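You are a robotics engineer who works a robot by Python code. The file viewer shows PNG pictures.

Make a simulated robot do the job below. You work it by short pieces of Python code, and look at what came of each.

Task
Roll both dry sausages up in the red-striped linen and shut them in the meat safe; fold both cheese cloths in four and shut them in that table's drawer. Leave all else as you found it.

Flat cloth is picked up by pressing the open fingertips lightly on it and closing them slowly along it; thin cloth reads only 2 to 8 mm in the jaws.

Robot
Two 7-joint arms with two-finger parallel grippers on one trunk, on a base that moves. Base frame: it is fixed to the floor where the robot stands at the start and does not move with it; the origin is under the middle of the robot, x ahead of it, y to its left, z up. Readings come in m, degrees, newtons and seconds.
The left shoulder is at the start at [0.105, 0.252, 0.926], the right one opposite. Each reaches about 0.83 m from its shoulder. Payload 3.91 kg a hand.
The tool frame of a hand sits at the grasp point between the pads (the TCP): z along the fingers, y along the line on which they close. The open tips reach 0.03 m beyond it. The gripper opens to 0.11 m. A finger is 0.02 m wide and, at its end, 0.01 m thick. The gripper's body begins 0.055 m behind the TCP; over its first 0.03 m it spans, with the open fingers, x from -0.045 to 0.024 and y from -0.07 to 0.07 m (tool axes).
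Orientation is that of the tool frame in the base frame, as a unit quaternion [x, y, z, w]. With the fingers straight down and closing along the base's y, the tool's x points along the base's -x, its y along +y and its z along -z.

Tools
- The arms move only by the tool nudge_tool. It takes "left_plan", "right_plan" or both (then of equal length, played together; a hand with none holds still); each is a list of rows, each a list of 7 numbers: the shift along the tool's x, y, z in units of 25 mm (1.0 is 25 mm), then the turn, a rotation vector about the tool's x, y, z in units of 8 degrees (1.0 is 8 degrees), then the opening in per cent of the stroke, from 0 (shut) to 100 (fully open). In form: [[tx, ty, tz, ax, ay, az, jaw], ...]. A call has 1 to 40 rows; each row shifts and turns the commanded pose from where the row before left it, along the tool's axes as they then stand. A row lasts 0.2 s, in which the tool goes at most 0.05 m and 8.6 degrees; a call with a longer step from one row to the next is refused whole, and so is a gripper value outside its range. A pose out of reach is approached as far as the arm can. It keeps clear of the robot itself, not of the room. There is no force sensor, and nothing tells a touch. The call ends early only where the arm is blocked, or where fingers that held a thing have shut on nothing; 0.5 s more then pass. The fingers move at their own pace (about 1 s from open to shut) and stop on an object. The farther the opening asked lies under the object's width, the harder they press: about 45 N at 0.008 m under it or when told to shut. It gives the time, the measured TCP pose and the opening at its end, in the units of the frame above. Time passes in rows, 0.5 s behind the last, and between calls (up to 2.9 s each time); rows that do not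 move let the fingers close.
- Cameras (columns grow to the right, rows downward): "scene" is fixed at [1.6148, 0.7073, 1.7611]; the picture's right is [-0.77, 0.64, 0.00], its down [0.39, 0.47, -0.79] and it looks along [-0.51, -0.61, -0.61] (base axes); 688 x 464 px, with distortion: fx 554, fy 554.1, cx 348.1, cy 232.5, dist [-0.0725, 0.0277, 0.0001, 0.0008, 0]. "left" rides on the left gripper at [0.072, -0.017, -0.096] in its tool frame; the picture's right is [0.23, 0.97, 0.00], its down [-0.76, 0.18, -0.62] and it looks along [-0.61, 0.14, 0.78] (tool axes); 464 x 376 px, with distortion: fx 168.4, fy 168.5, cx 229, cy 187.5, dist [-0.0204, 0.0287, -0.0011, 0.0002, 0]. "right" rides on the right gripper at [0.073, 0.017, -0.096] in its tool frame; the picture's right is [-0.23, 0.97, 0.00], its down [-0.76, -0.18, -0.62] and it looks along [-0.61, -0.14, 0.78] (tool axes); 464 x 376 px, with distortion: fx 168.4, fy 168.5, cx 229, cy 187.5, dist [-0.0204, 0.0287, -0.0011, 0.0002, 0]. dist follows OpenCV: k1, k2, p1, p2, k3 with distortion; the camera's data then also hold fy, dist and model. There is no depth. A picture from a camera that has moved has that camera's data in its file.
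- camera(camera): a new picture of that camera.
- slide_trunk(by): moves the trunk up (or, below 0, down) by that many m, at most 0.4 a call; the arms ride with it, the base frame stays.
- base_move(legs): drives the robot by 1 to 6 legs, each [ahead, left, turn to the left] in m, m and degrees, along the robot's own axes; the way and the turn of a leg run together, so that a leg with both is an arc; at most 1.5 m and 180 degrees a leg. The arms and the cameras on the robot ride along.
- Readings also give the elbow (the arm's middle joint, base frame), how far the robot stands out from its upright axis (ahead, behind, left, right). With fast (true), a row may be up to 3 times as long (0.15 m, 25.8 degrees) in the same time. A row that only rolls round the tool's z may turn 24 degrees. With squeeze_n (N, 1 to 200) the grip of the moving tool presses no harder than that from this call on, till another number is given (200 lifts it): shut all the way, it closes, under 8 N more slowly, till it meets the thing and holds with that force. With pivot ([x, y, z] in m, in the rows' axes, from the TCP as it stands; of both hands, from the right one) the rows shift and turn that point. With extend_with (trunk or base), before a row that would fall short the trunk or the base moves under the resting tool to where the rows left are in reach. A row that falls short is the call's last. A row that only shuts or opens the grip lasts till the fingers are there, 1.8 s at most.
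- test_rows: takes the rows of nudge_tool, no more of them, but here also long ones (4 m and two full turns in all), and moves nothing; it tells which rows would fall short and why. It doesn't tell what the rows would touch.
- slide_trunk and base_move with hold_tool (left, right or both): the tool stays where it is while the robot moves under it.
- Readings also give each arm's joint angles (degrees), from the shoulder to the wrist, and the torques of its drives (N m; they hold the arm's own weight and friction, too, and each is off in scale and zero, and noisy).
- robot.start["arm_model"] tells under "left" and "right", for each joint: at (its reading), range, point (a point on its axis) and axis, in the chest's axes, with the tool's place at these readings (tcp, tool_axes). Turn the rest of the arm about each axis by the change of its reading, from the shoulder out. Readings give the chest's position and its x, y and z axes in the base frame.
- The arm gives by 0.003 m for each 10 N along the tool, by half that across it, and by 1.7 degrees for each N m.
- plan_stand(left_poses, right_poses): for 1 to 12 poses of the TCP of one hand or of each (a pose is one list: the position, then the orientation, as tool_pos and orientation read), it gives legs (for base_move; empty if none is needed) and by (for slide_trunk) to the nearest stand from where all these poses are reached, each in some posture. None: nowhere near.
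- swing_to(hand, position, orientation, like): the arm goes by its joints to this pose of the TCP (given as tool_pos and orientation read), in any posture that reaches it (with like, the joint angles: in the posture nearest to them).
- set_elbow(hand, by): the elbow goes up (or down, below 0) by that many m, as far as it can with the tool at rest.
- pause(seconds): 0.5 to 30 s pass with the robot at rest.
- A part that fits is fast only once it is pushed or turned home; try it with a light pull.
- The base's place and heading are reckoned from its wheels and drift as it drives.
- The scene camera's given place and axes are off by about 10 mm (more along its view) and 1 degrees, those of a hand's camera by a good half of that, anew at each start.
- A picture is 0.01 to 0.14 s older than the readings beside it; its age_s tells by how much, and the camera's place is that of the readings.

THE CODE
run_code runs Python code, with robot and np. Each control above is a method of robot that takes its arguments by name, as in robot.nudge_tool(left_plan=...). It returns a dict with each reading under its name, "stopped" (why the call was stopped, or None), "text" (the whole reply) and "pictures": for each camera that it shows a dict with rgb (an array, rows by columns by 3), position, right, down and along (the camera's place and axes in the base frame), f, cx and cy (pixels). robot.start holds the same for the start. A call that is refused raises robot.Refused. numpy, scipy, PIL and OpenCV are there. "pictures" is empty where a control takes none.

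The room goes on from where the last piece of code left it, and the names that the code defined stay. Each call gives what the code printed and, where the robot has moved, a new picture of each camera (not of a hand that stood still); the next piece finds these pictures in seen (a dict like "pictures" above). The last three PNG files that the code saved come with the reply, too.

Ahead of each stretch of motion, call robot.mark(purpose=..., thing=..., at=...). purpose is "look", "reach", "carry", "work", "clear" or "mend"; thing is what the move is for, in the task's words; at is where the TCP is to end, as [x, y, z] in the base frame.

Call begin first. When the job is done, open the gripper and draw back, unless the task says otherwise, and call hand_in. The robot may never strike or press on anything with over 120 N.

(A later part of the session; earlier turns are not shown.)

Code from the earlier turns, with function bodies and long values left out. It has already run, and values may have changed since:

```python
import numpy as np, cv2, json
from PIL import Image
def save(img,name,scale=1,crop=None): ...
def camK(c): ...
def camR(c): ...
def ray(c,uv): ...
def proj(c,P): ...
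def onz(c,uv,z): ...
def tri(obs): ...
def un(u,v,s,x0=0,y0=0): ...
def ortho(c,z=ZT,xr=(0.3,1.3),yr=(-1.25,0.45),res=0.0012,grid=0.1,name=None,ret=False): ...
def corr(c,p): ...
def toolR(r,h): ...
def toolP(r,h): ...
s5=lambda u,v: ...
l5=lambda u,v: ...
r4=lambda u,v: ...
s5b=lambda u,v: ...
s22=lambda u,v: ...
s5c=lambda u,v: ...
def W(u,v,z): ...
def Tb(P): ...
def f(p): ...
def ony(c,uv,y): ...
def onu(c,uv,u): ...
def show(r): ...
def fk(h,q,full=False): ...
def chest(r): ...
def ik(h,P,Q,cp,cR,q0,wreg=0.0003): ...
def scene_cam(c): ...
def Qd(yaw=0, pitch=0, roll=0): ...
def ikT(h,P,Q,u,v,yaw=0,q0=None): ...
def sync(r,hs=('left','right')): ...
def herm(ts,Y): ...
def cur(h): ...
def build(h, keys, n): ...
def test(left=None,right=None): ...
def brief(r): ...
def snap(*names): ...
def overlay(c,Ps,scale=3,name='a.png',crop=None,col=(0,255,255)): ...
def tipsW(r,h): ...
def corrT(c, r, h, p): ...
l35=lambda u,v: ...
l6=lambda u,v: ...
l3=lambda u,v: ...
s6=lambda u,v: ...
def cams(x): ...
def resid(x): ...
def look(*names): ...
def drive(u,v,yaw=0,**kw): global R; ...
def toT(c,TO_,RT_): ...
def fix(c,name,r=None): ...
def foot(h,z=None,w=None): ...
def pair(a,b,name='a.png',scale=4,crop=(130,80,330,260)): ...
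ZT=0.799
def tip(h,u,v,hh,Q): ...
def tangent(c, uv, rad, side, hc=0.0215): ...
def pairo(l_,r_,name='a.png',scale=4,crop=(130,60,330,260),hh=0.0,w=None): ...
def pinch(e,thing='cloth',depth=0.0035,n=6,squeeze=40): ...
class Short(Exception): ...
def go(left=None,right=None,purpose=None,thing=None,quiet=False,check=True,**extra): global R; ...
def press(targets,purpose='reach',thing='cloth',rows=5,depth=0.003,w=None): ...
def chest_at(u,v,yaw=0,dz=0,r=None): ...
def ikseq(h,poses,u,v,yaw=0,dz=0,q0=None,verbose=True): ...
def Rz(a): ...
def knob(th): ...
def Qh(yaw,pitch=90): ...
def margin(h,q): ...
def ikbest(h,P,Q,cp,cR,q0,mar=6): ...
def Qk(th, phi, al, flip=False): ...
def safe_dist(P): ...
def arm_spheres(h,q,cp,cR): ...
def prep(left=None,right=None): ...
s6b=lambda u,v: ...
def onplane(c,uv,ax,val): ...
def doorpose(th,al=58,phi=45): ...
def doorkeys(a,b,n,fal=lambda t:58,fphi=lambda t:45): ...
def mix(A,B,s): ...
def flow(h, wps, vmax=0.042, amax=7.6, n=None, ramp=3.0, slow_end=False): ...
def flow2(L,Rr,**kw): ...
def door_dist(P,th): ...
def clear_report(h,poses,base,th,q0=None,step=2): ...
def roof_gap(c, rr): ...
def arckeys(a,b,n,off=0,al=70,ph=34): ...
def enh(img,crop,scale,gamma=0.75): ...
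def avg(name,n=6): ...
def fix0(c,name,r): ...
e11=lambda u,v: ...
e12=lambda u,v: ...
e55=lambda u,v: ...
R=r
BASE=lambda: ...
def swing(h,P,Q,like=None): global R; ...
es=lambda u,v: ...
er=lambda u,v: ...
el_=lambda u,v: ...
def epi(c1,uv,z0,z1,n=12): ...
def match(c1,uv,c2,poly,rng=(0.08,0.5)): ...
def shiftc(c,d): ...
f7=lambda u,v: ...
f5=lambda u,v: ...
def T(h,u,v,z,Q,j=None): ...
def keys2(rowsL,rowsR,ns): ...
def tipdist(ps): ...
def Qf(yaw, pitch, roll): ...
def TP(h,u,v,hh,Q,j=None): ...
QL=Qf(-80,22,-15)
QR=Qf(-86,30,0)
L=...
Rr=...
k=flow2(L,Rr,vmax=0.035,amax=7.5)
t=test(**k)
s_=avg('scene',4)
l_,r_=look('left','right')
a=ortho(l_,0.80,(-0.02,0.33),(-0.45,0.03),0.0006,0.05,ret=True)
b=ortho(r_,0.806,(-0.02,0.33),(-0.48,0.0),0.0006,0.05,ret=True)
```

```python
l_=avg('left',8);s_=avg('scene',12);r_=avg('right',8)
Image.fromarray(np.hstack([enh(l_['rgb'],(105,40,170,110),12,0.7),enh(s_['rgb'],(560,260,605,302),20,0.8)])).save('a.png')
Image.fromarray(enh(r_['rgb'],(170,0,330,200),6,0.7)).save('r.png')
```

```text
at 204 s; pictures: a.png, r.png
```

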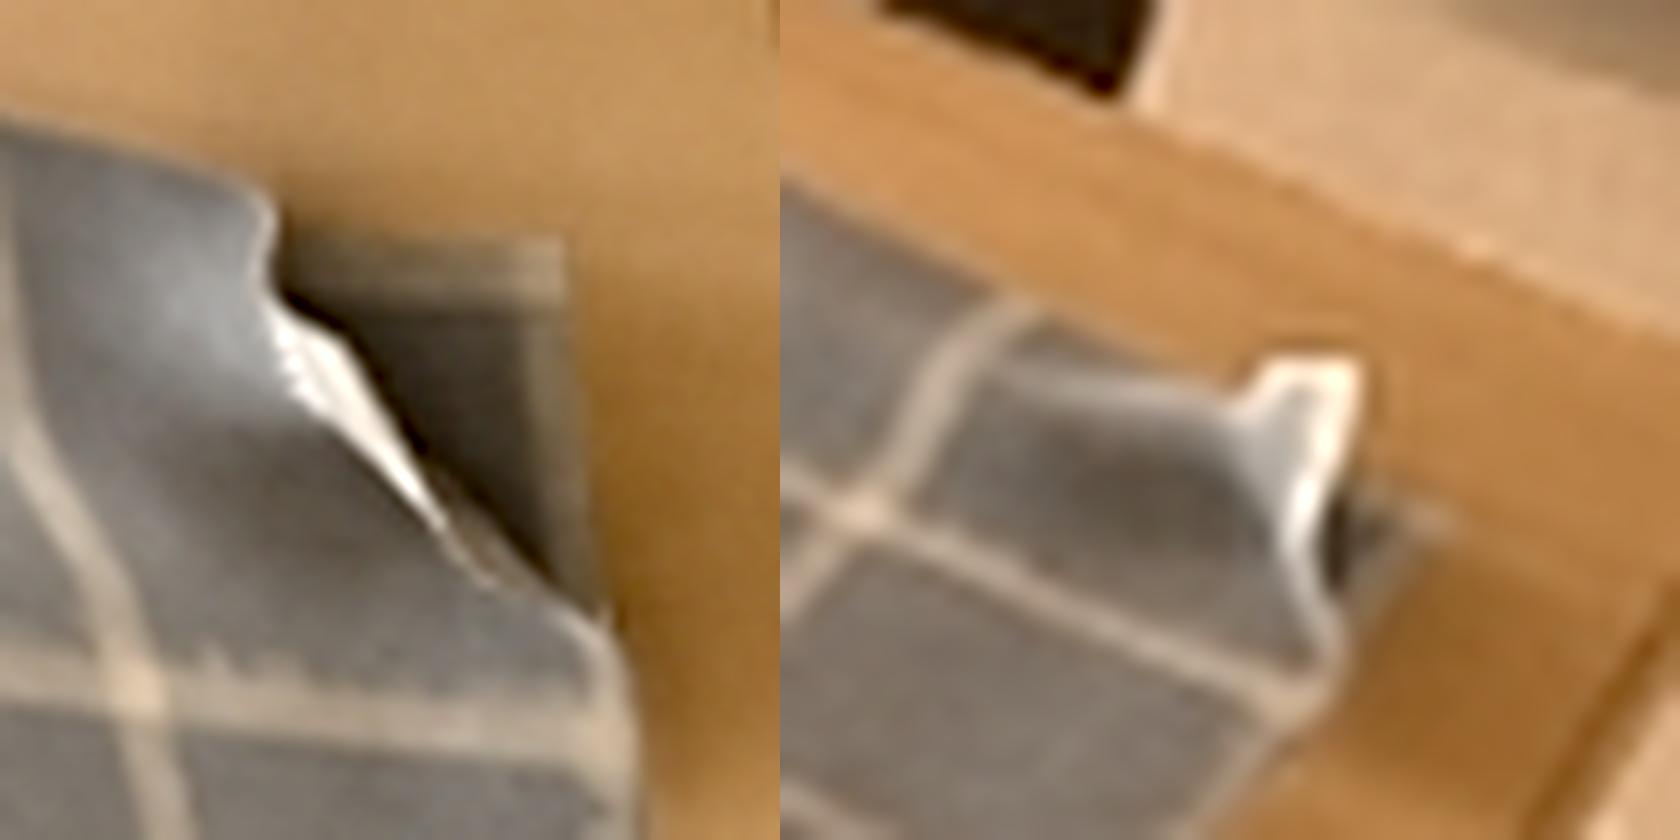

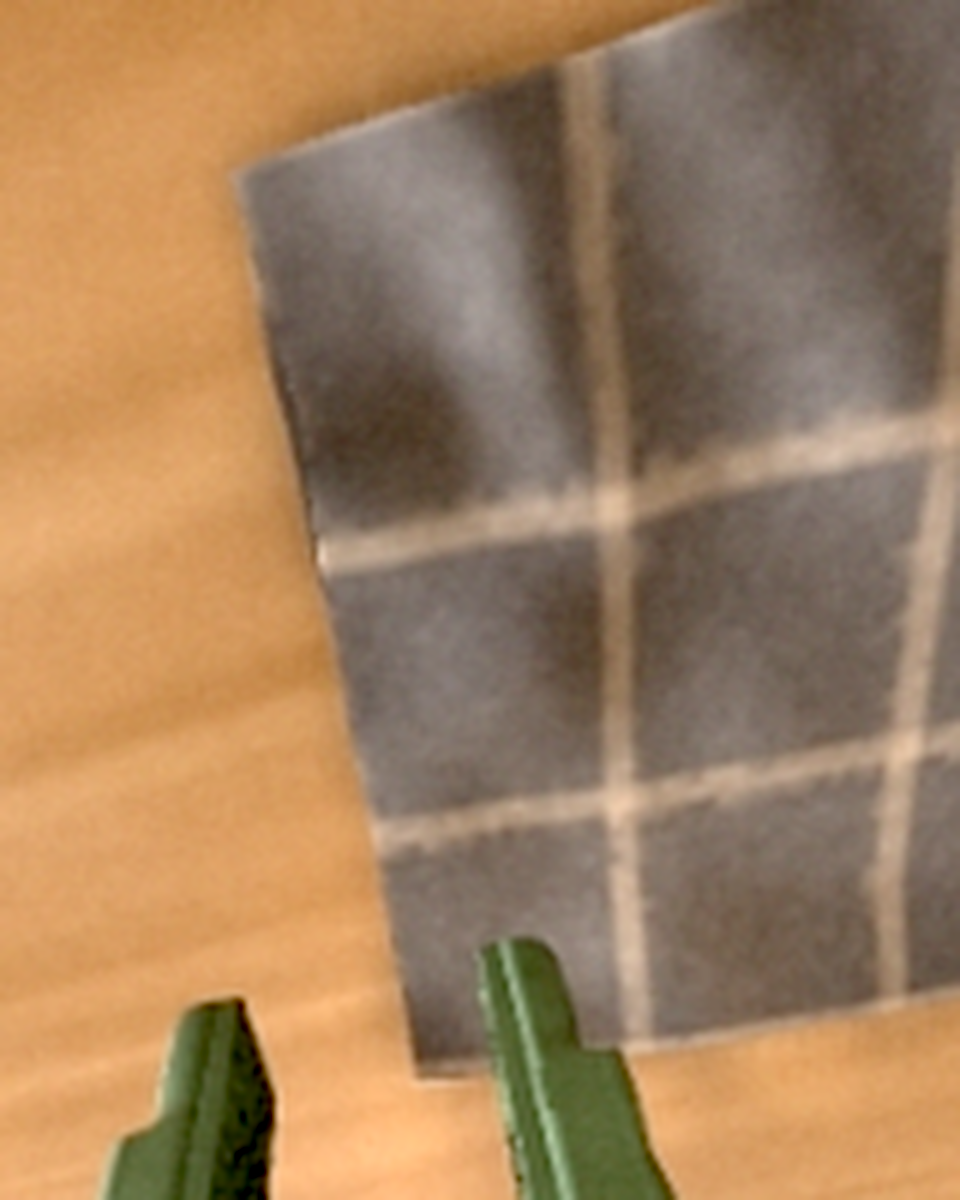

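```python
print(robot.start['stands out'],R['stands out'])
print([onz(r_,un(a,b,6,170,0),0.808).round(4) for a,b in ((238,178),(322,555),(376,838),(416,1078))])
cp,cR=chest_at(-0.2566,-0.275,0,0)
for ro in (0,-8,-15,-25):
  for dz in (0,-0.1):
    cp,cR=chest_at(-0.2566,-0.275,0,dz)
    Q=Qd(-5,0,ro);P=tip('right',0.135,-0.075,0.012,Q)
    q,e=ikbest('right',P,Q,cp,cR,np.array(R['right_joint angles']),3);print(ro,dz,q.round(0),round(e,2))
print([onz(l_,un(a,b,2),0.802).round(4) for a,b in ((303,121),(316,203),(322,275),(329,339))])
```

```text
[0.46, 0.32, 0.53, 0.46] [0.44, 0.28, 0.64, 0.44]
[array([ 0.0273, -0.3843,  0.808 ]), array([ 0.0783, -0.3884,  0.808 ]), array([ 0.1334, -0.3948,  0.808 ]), array([ 0.1981, -0.4039,  0.808 ])]
0 0 [  79.  -20.  -90.   58. -117.   81.  -96.] 1.49
0 -0.1 [  97.  -20.  -90.   67. -105.   88.  -88.] 0.58
-8 0 [  78.  -20.  -90.   59. -119.   86.  -95.] 3.63
-8 -0.1 [  97.  -20.  -90.   68. -106.   92.  -88.] 2.79
-15 0 [  78.  -20.  -90.   60. -121.   89.  -94.] 5.51
-15 -0.1 [  96.  -20.  -90.   68. -106.   95.  -87.] 4.71
-25 0 [  77.  -20.  -90.   61. -124.   94.  -94.] 8.2
-25 -0.1 [  96.  -20.  -90.   69. -108.  100.  -87.] 7.45
[array([ 0.0534, -0.0295,  0.802 ]), array([ 0.1006, -0.0315,  0.802 ]), array([ 0.1552, -0.0379,  0.802 ]), array([ 0.218 , -0.0436,  0.802 ])]
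at 204 s; pictures: none, as the robot has not moved
```

```python
L=[TP('left',0.112,-0.27,0.085,Qd(-7),0.032),TP('left',0.108,-0.368,0.03,Qd(-6),0.032)]
Rr=[TP('right',0.15,-0.56,0.14,Qd(-30,0,10),0.03),TP('right',0.17,-0.66,0.20,Qd(-55,0,25),0.028)]
k=flow2(L,Rr,vmax=0.042,amax=7.5);t=test(**k)
if 'every row' in t['text']:
    r=go(**k,purpose='reach',thing='grey cheese cloth')
l_=avg('left',4)
overlay(l_,foot('left',ZT+0.003),5,'l.png',(130,40,330,230))
ortho(l_,0.802,(0.0,0.25),(-0.45,-0.25),0.0003,0.01*2,'o.png')
```

```text
every row is in reach
stopped: None t 207.6
left [ 0.109  -0.3687  0.8611] err [ 0.001  -0.0007  0.0021] 0.3 jaw 0.0316 q [90.0, -2.1, -102.5, 86.5, -105.6, 77.4, -93.4] tq [20.37, -1.57, 9.81, 1.4, -0.21, -0.07, -0.06] elbow [ 0.09 -0.07  1.12]
right [ 0.1701 -0.6723  1.0323] err [0.0001 0.0004 0.0001] 0.2 jaw 0.03 q [127.4, 75.2, -118.9, 100.3, -61.9, 72.2, -107.4] tq [14.82, -3.9, 12.06, -0.64, 0.47, -0.22, 0.02] elbow [-0.12 -0.84  1.25]
base [-0.2566 -0.2749] -0.2 trunk [-0.476, 0.038]
at 208 s; pictures: scene, right, left, l.png, o.png
```

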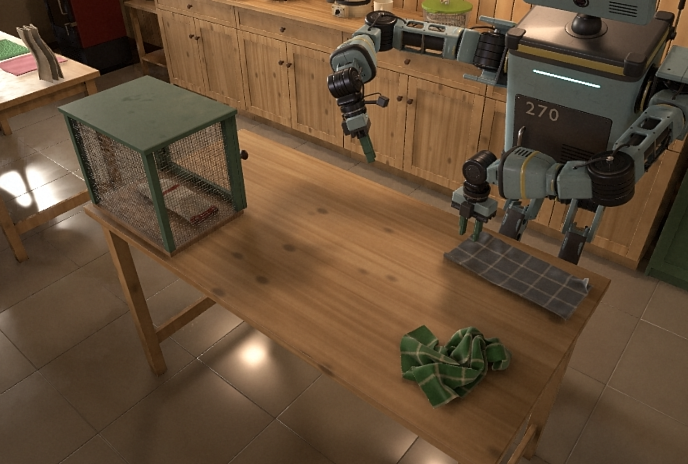

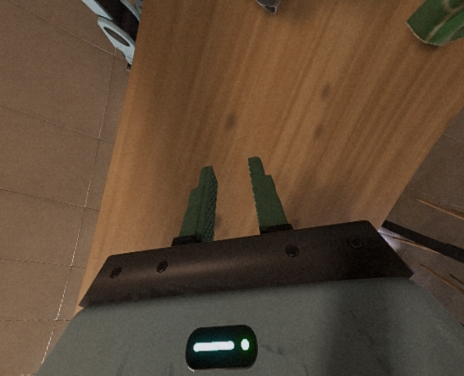

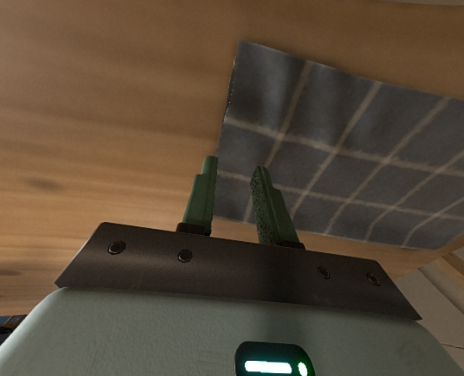

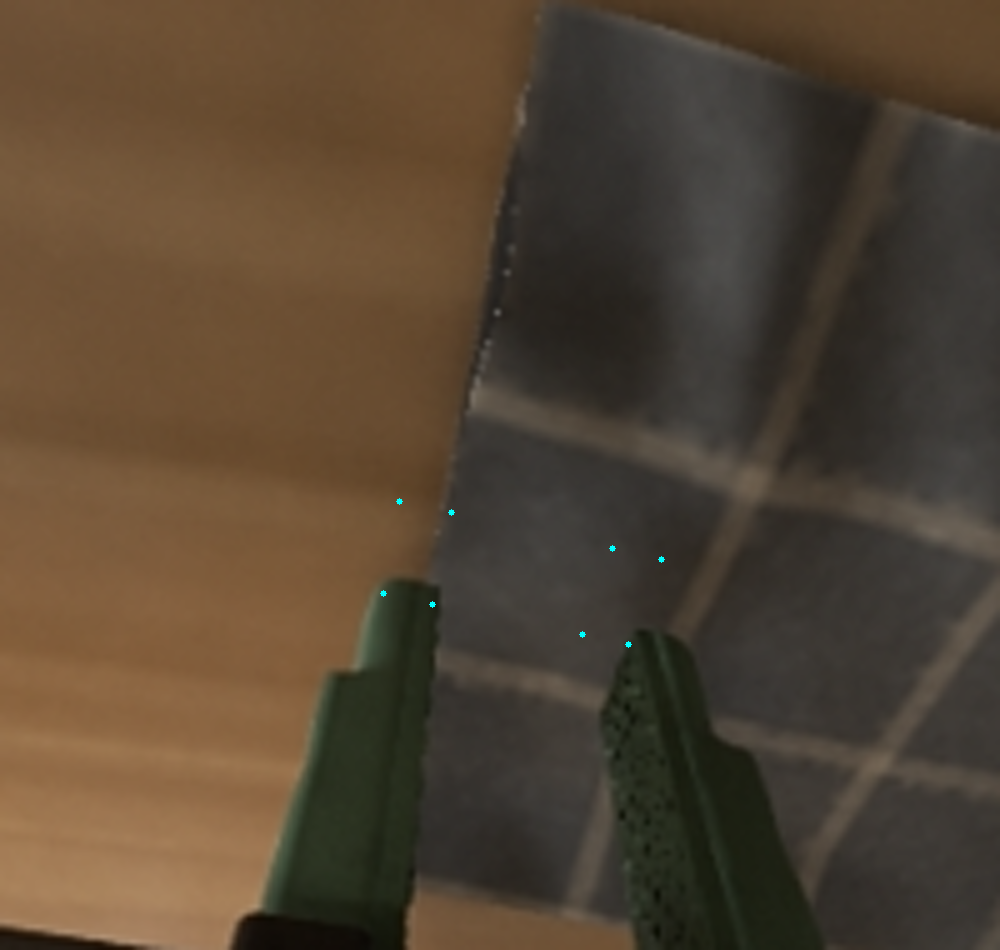

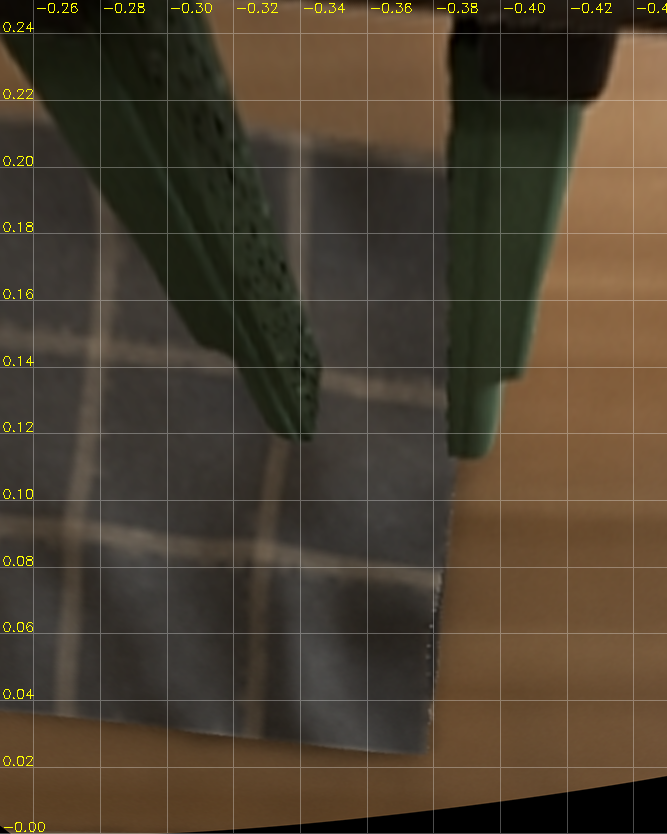

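```python
Qp=Qd(-6)
e=press({'left':(0.108,-0.3642,Qp)},thing='grey cheese cloth',rows=4,depth=0.002)
l_=look('left');save(l_['rgb'],'l0.png',5,(150,80,310,220))
if e['left']>0.0012:
    r=pinch(e,'grey cheese cloth',depth=0.0035,n=6)
    l_=avg('left',3);Image.fromarray(enh(l_['rgb'],(150,60,310,220),6,0.7)).save('l.png')
```

```text
press {'left': 0.0027} {'left': (array([ 0.109 , -0.3651,  0.8297]), [19.38, -2.15, 8.67, 0.95, -0.03, 0.02, -0.16])}
jaws {'left': 0.0} {'left': array([ 0.1087, -0.3653,  0.8297])}
at 215 s; pictures: scene, left, l0.png, l.png
```

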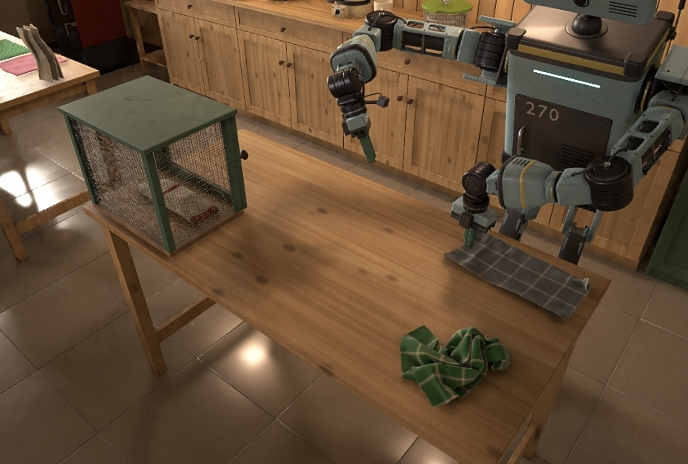

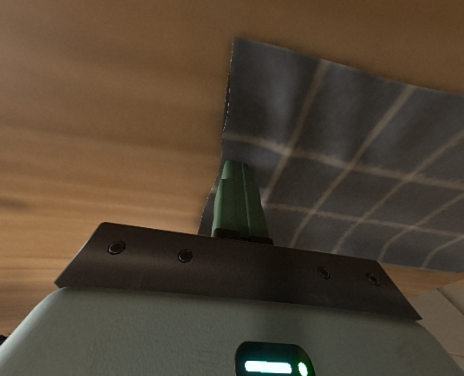

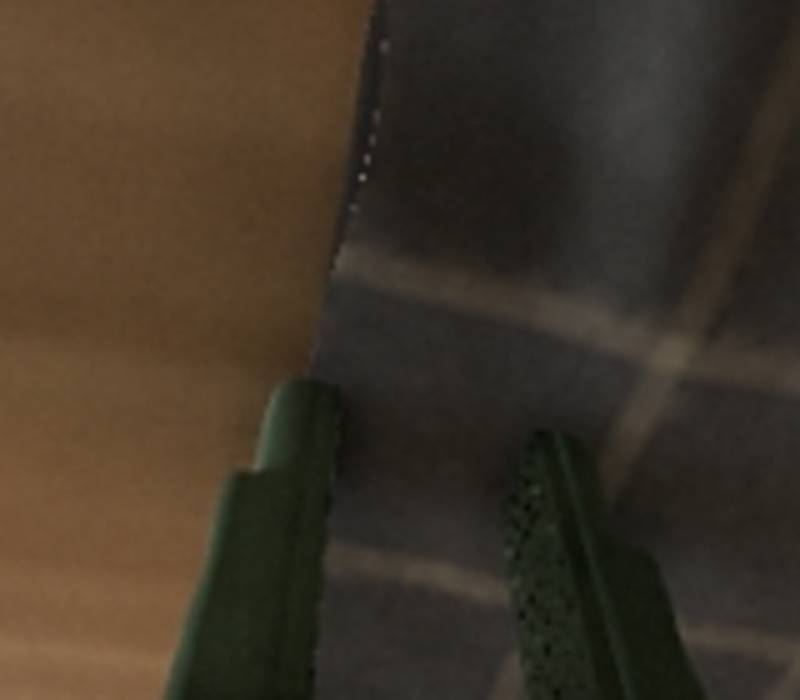

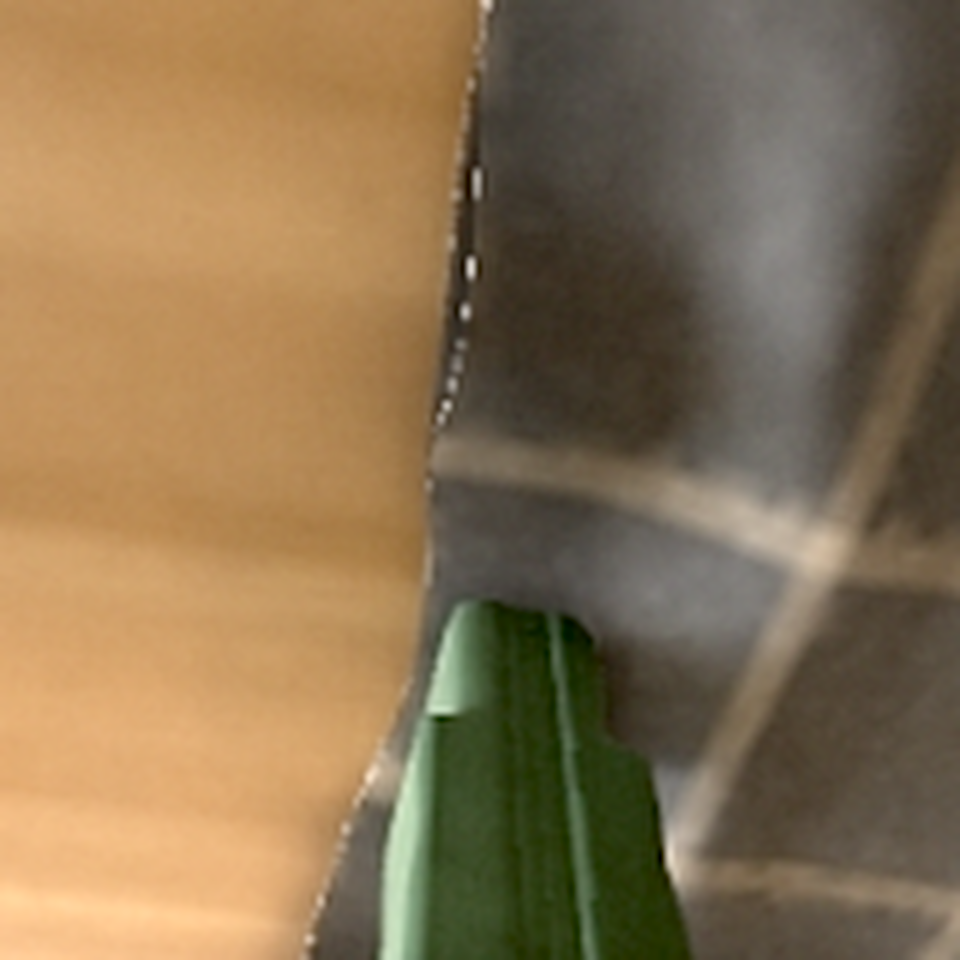

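```python
print([onz(l_,un(a,b,6,150,60),0.801).round(4) for a,b in ((432,470),(430,560),(415,670),(375,775))])
P0=cur('left')[0].copy()
ve=onz(l_,un(420,640,6,150,60),0.801)[1];vc=ve+0.006+0.017;print(ve,vc)
r=go(left=[(1,P0+[0,0,0.010],None,0.0),(3,[0.108,vc,0.838],None,0.034),(4,[0.108,vc,0.836],None,0.034),(6,[0.108,vc,0.8245],None,None)],purpose='mend',thing='grey cheese cloth')
l_=look('left');save(l_['rgb'],'l0.png',5,(150,80,310,220))
```

```text
[array([ 0.0808, -0.3789,  0.801 ]), array([ 0.0929, -0.378 ,  0.801 ]), array([ 0.1101, -0.3784,  0.801 ]), array([ 0.1298, -0.3829,  0.801 ])]
-0.37817641149844655 -0.35517641149844653
stopped: None t 217.1
left [ 0.1094 -0.3562  0.8295] err [ 0.0014 -0.0011  0.005 ] 0.1 jaw 0.0344 q [87.3, -1.1, -104.9, 85.0, -107.7, 74.6, -94.7] tq [17.98, -1.0, 6.96, 0.92, -0.24, -0.29, -0.11] elbow [ 0.09 -0.06  1.11]
right [ 0.1694 -0.6719  1.0323] err [-0.0006  0.0007  0.0001] 0.2 jaw 0.03 q [127.4, 75.1, -118.9, 100.4, -62.0, 72.2, -107.4] tq [14.44, -4.47, 12.0, -1.27, 0.62, -0.17, -0.03] elbow [-0.12 -0.84  1.25]
base [-0.2567 -0.2749] -0.2 trunk [-0.476, 0.038]
at 217 s; pictures: scene, left, l0.png
```

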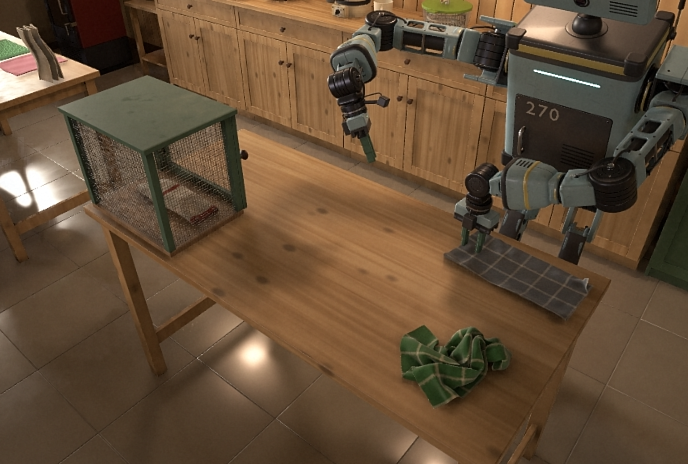

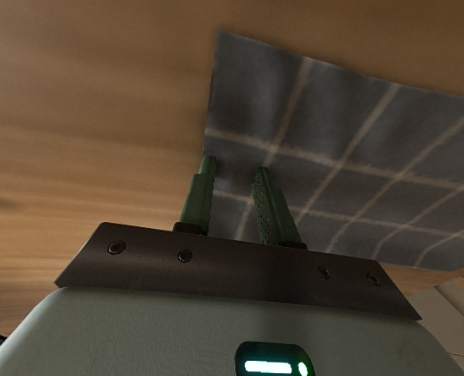

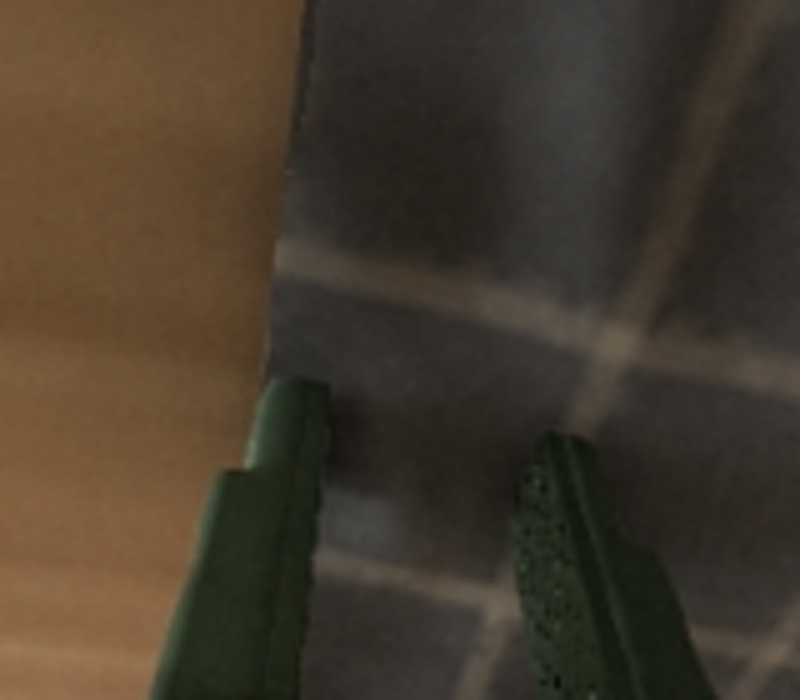

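```python
r=go(left=[(8,None,None,0.0)],purpose='work',thing='grey cheese cloth',squeeze_n=40)
l_=avg('left',3);Image.fromarray(enh(l_['rgb'],(130,20,330,220),5,0.7)).save('l.png')
```

```text
stopped: None t 219.6
left [ 0.1093 -0.3569  0.8293] err [ 0.0013 -0.0018  0.0048] 0.3 jaw 0.0022 q [87.4, -1.1, -105.0, 85.2, -108.1, 74.5, -94.5] tq [17.58, -0.43, 6.43, 0.82, -0.25, 0.25, -0.07] elbow [ 0.09 -0.06  1.11]
right [ 0.1695 -0.6722  1.0323] err [-0.0005  0.0005  0.0001] 0.2 jaw 0.03 q [127.4, 75.2, -118.9, 100.4, -62.0, 72.2, -107.4] tq [15.2, -3.96, 12.14, -1.01, 0.6, -0.1, 0.0] elbow [-0.12 -0.84  1.25]
base [-0.2566 -0.2749] -0.2 trunk [-0.476, 0.038]
at 220 s; pictures: scene, left, l.png
```

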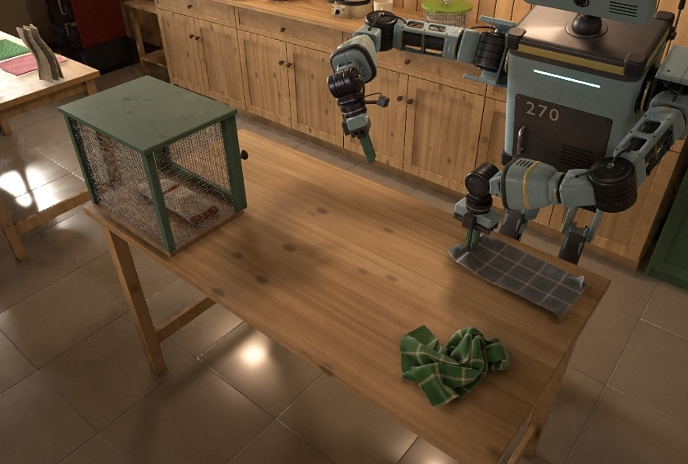

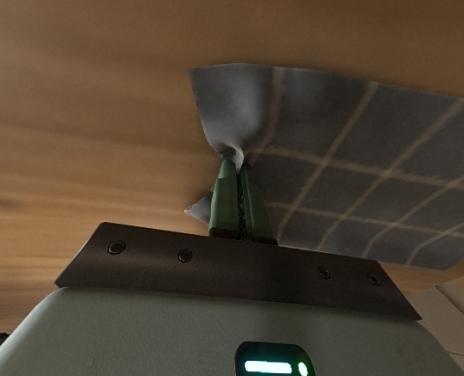

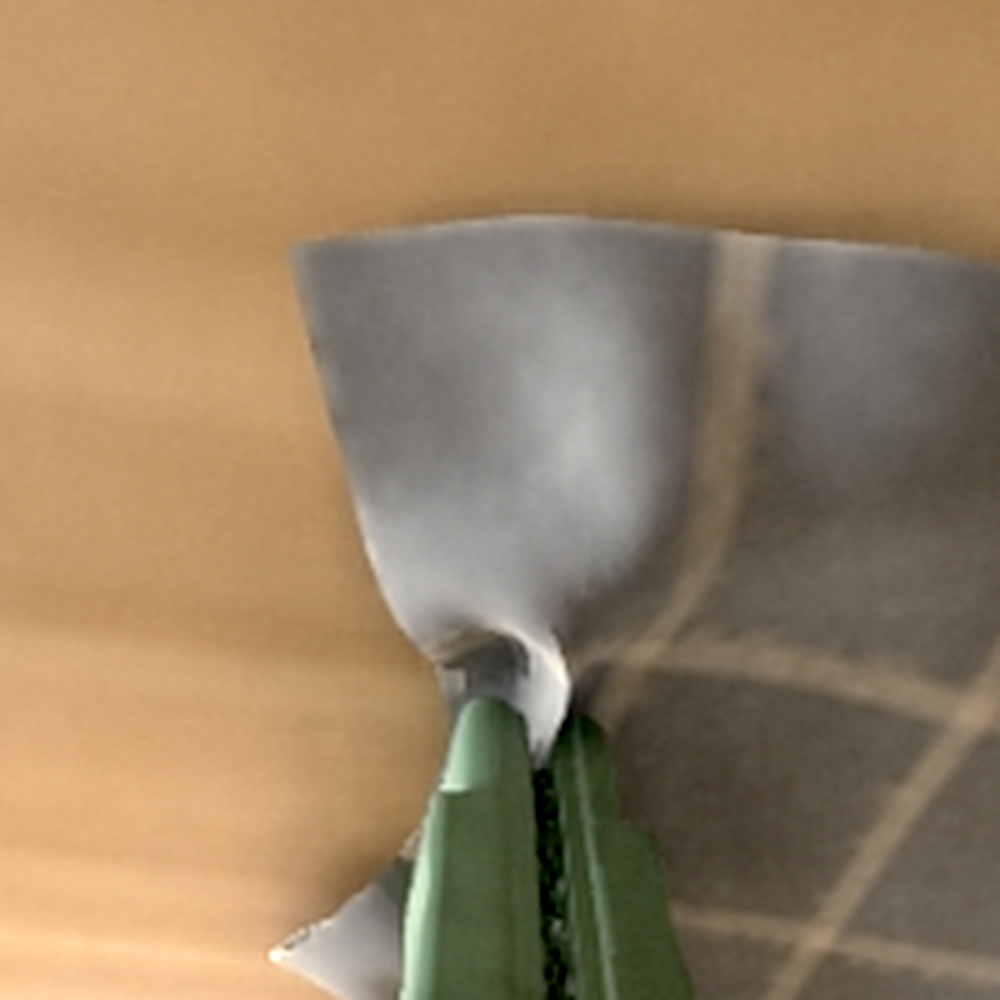

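```python
L=[TP('left',0.110,-0.345,0.04,Qd(-6)),TP('left',0.114,-0.30,0.092,Qd(-6,0,-3)),TP('left',0.121,-0.225,0.118,Qd(-6,0,-10))]
r=go(left=flow('left',L,vmax=0.025),purpose='work',thing='grey cheese cloth',quiet=True);print(r['left_gripper_width'])
s_=avg('scene',4);l_=avg('left',3)
Image.fromarray(enh(s_['rgb'],(430,190,630,340),6)).save('s.png')
Image.fromarray(enh(l_['rgb'],(60,0,420,280),3,0.7)).save('l.png')
ortho(l_,0.802,(-0.02,0.30),(-0.40,0.02),0.0005,0.05,'o.png')
```

```text
0.0022
at 222 s; pictures: scene, left, s.png, l.png, o.png
```

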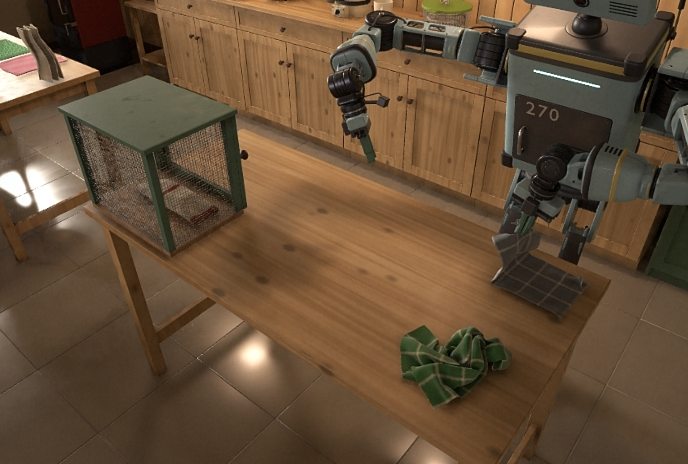

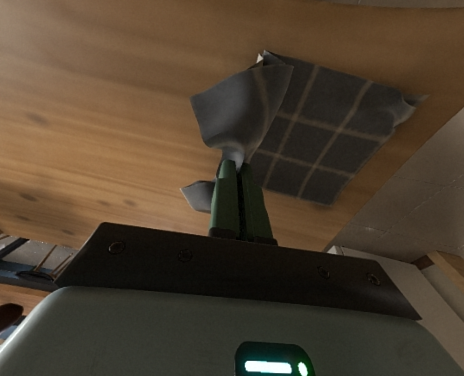

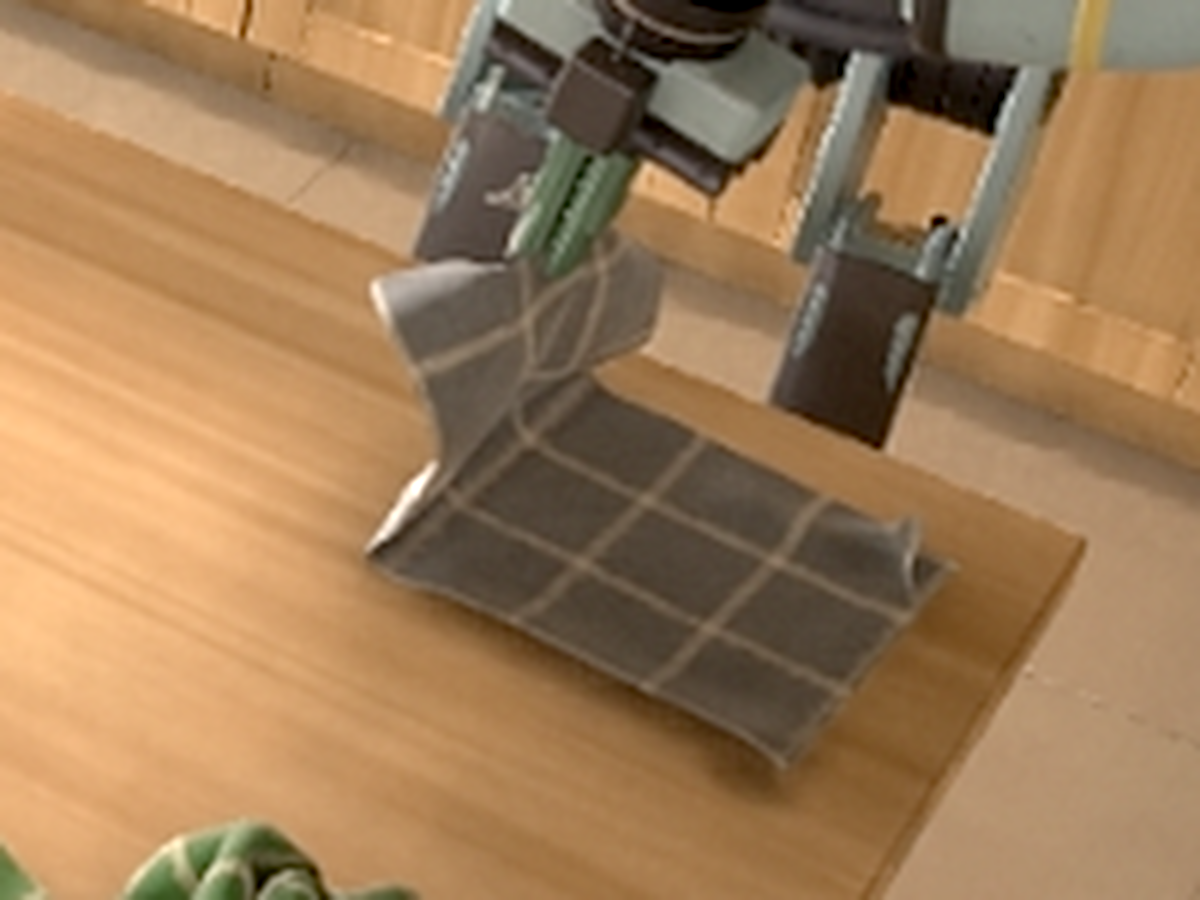

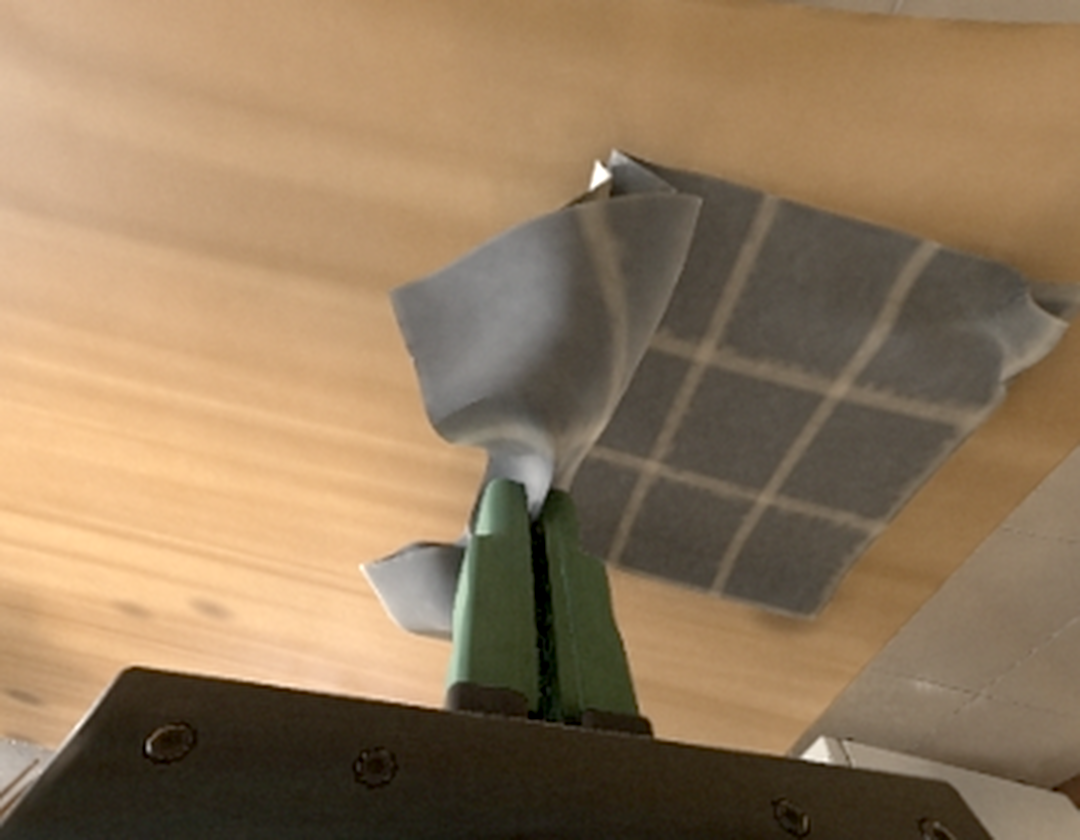

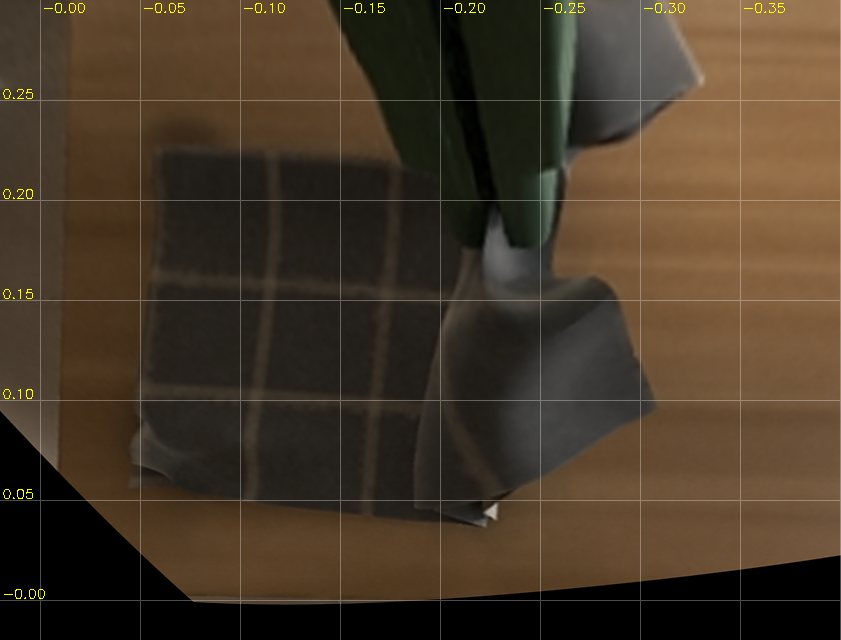

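```python
def Qr(roll,yaw=-5): return Rz(yaw)@Qd(0,0,roll)
for ro in (-70,-85,-100,-115):
    L=[TP('left',0.125,-0.18,0.112,Qr(ro*0.55)),TP('left',0.129,-0.135,0.088,Qr(ro))]
    k=dict(left=flow('left',L,vmax=0.025));print(ro,len(k['left']));t=test(**k)
cp,cR=chest_at(-0.2566,-0.275,0,0)
for ro in (-60,-75,-90,-110):
    Q=Qr(ro);P=tip('left',0.13,-0.11,0.06,Q)
    q,e=ikbest('left',P,Q,cp,cR,np.array(R['left_joint angles']),3);pts=cp+fk('left',q,True)[2]@cR.T;print(ro,q.round(0),round(e,2),pts[3].round(2),pts[5].round(2))
```

```text
-70 10
every row is in reach
-85 12
left hand would fall short: row 12 (row 12: joint 7 at its end (1 is at the shoulder); short by 0.004 m and 2.0 degrees; another posture of the arm reaches the last pose; with extend_with the robot looks for a place from which the rows are in reach)
-100 14
left hand would fall short: row 12, 13, 14 (row 12: joint 7 at its end (1 is at the shoulder); short by 0.008 m and 5.0 degrees; another posture of the arm reaches the last pose; with extend_with the robot looks for a place from which the rows are in reach)
-115 16
left hand would fall short: row 13, 14, 15, 16 (row 13: joint 6, 7 at its end (1 is at the shoulder); short by 0.01 m and 7.0 degrees; another posture of the arm reaches the last pose; with extend_with the robot looks for a place from which the rows are in reach)
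-60 [  31.   46.  -30.   99.  -75.   70. -169.] 0.0 [-0.14  0.2   0.99] [0.15 0.08 0.97]
-75 [  22.   16.    5.   92.  -90.  101. -169.] 1.87 [-0.16  0.07  0.91] [0.15 0.1  0.93]
-90 [  24.    4.   18.   85.  -89.  112. -169.] 3.65 [-0.15  0.01  0.9 ] [0.14 0.11 0.89]
-110 [  23.    1.   22.   75.  -77.  112. -169.] 5.4 [-0.16 -0.01  0.9 ] [0.12 0.1  0.82]
at 222 s; pictures: scene
```

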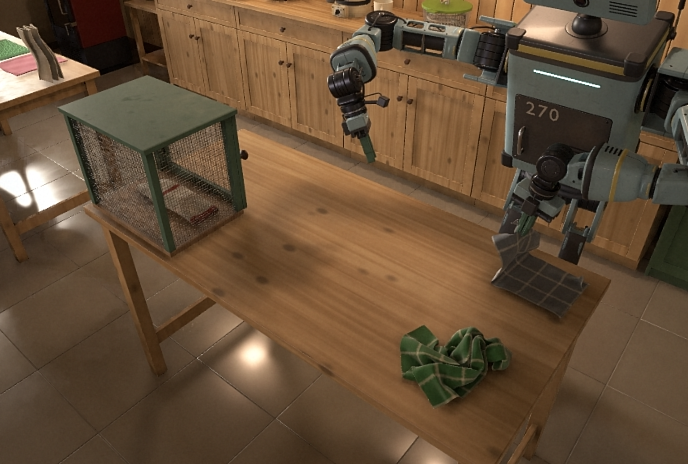

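```python
L=[TP('left',0.125,-0.18,0.112,Qr(-40,-4)),TP('left',0.129,-0.13,0.083,Qr(-72,-2))]
k=dict(left=flow('left',L,vmax=0.025,ramp=2))
r=go(**k,purpose='work',thing='grey cheese cloth')
s_=avg('scene',4);l_=avg('left',3)
Image.fromarray(enh(s_['rgb'],(460,200,660,350),6)).save('s.png')
Image.fromarray(enh(l_['rgb'],(60,0,420,280),3,0.7)).save('l.png')
```

```text
stopped: None t 225.1
left [ 0.1293 -0.1021  0.8925] err [-0.0007 -0.0006  0.0012] 0.2 jaw 0.0022 q [25.2, 41.1, -23.1, 99.4, -68.5, 69.4, -172.1] tq [12.94, 5.38, 6.42, 4.47, 1.08, -0.23, -0.08] elbow [-0.15  0.19  0.97]
right [ 0.1699 -0.6721  1.0324] err [-0.0001  0.0005  0.0002] 0.2 jaw 0.03 q [127.8, 75.3, -118.7, 100.6, -62.1, 72.4, -107.2] tq [14.62, -4.11, 12.02, -1.2, 0.64, -0.15, -0.03] elbow [-0.12 -0.84  1.25]
base [-0.2567 -0.2749] -0.2 trunk [-0.476, 0.038]
at 225 s; pictures: scene, left, s.png, l.png
```

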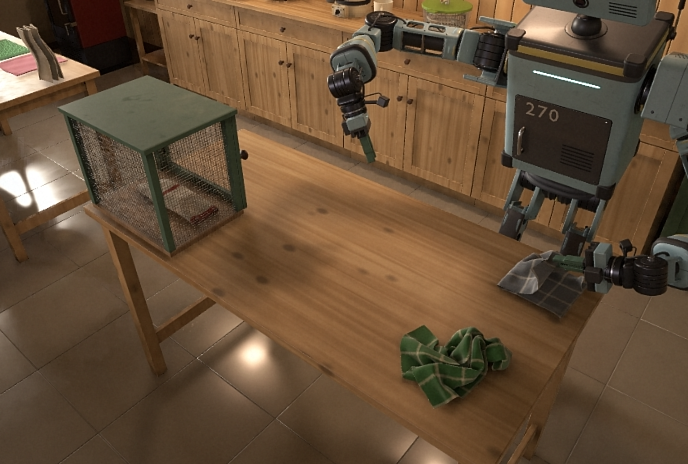

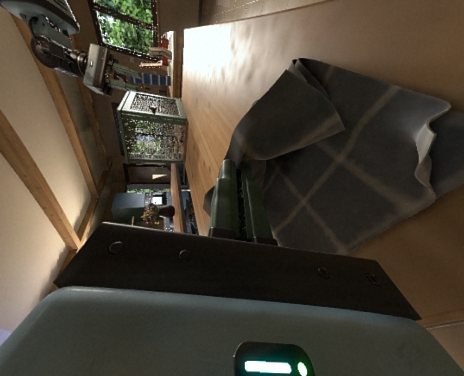

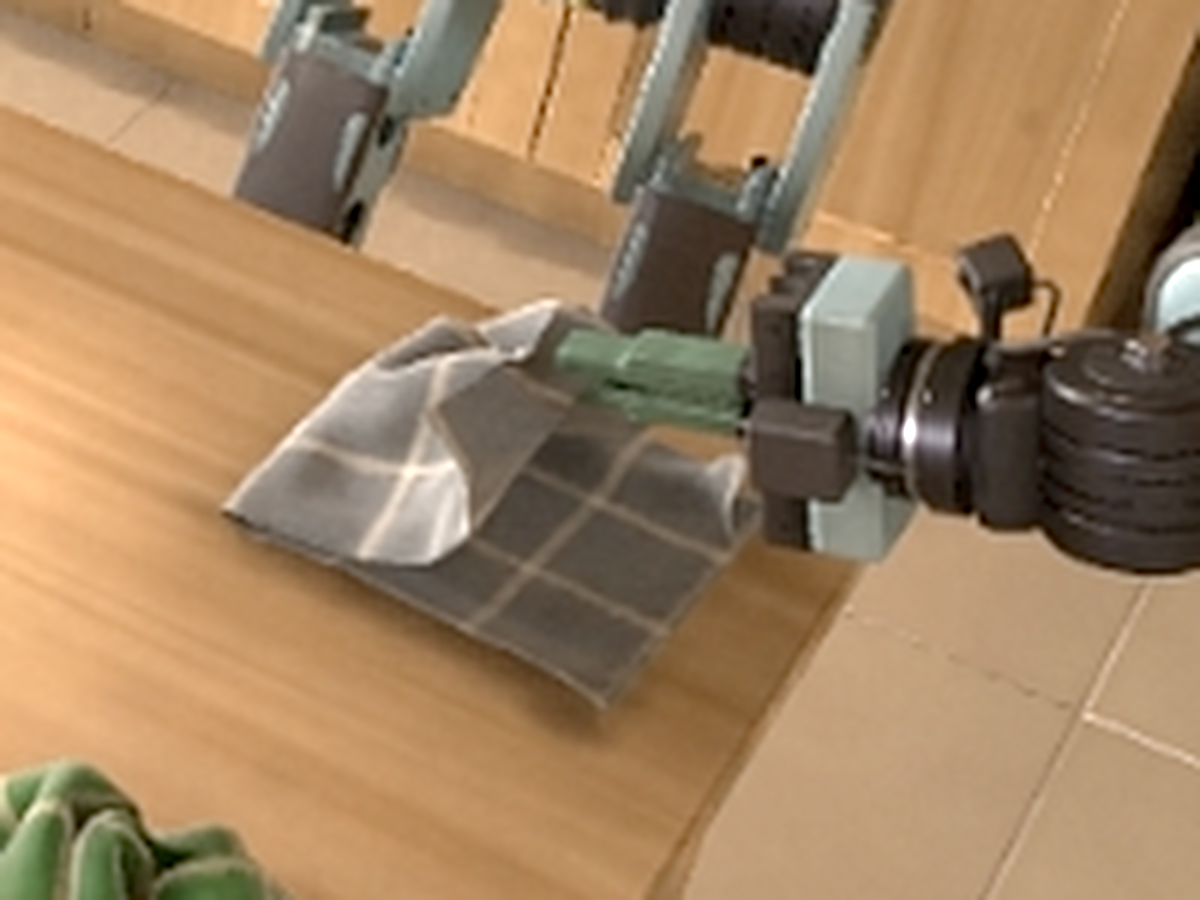

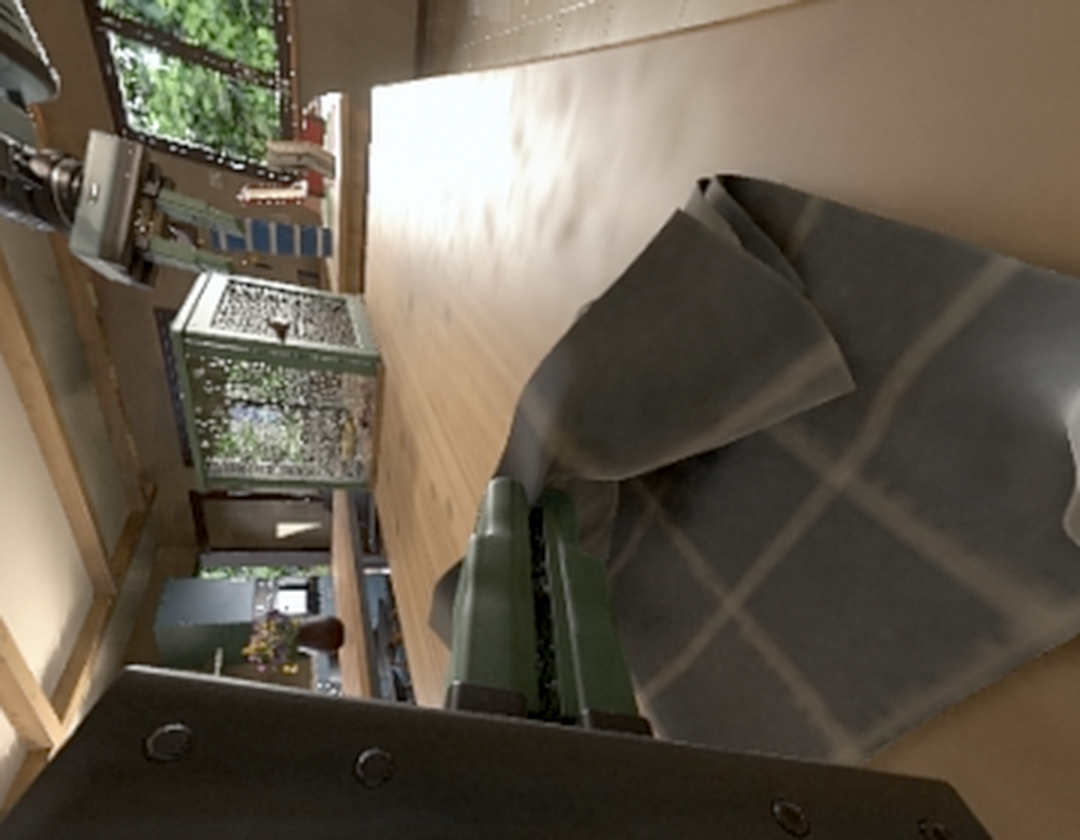

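```python
Qe=Qr(-69,0)
k=dict(left=[(2,)+TP('left',0.131,-0.103,0.06,Qr(-70,-1)),(5,)+TP('left',0.132,-0.084,0.028,Qe),(6,)+TP('left',0.132,-0.082,0.029,Qe,0.016),(8,)+TP('left',0.132,-0.045,0.036,Qe,0.018),(12,)+TP('left',0.13,0.03,0.085,Qr(-48,3),0.03)])
t=test(**k)
if 'every row' in t['text']:
    r=go(**k,purpose='work',thing='grey cheese cloth')
s_=avg('scene',4);l_=avg('left',3)
Image.fromarray(enh(s_['rgb'],(470,220,630,340),8)).save('s.png')
Image.fromarray(enh(l_['rgb'],(60,0,420,280),3,0.7)).save('l.png')
```

```text
left hand would fall short: row 4, 8 (row 4: joint 7 at its end (1 is at the shoulder); short by 0.016 m and 1.0 degrees; another posture of the arm reaches the last pose; with extend_with the robot looks for a place from which the rows are in reach)
at 226 s; pictures: scene, s.png, l.png
```

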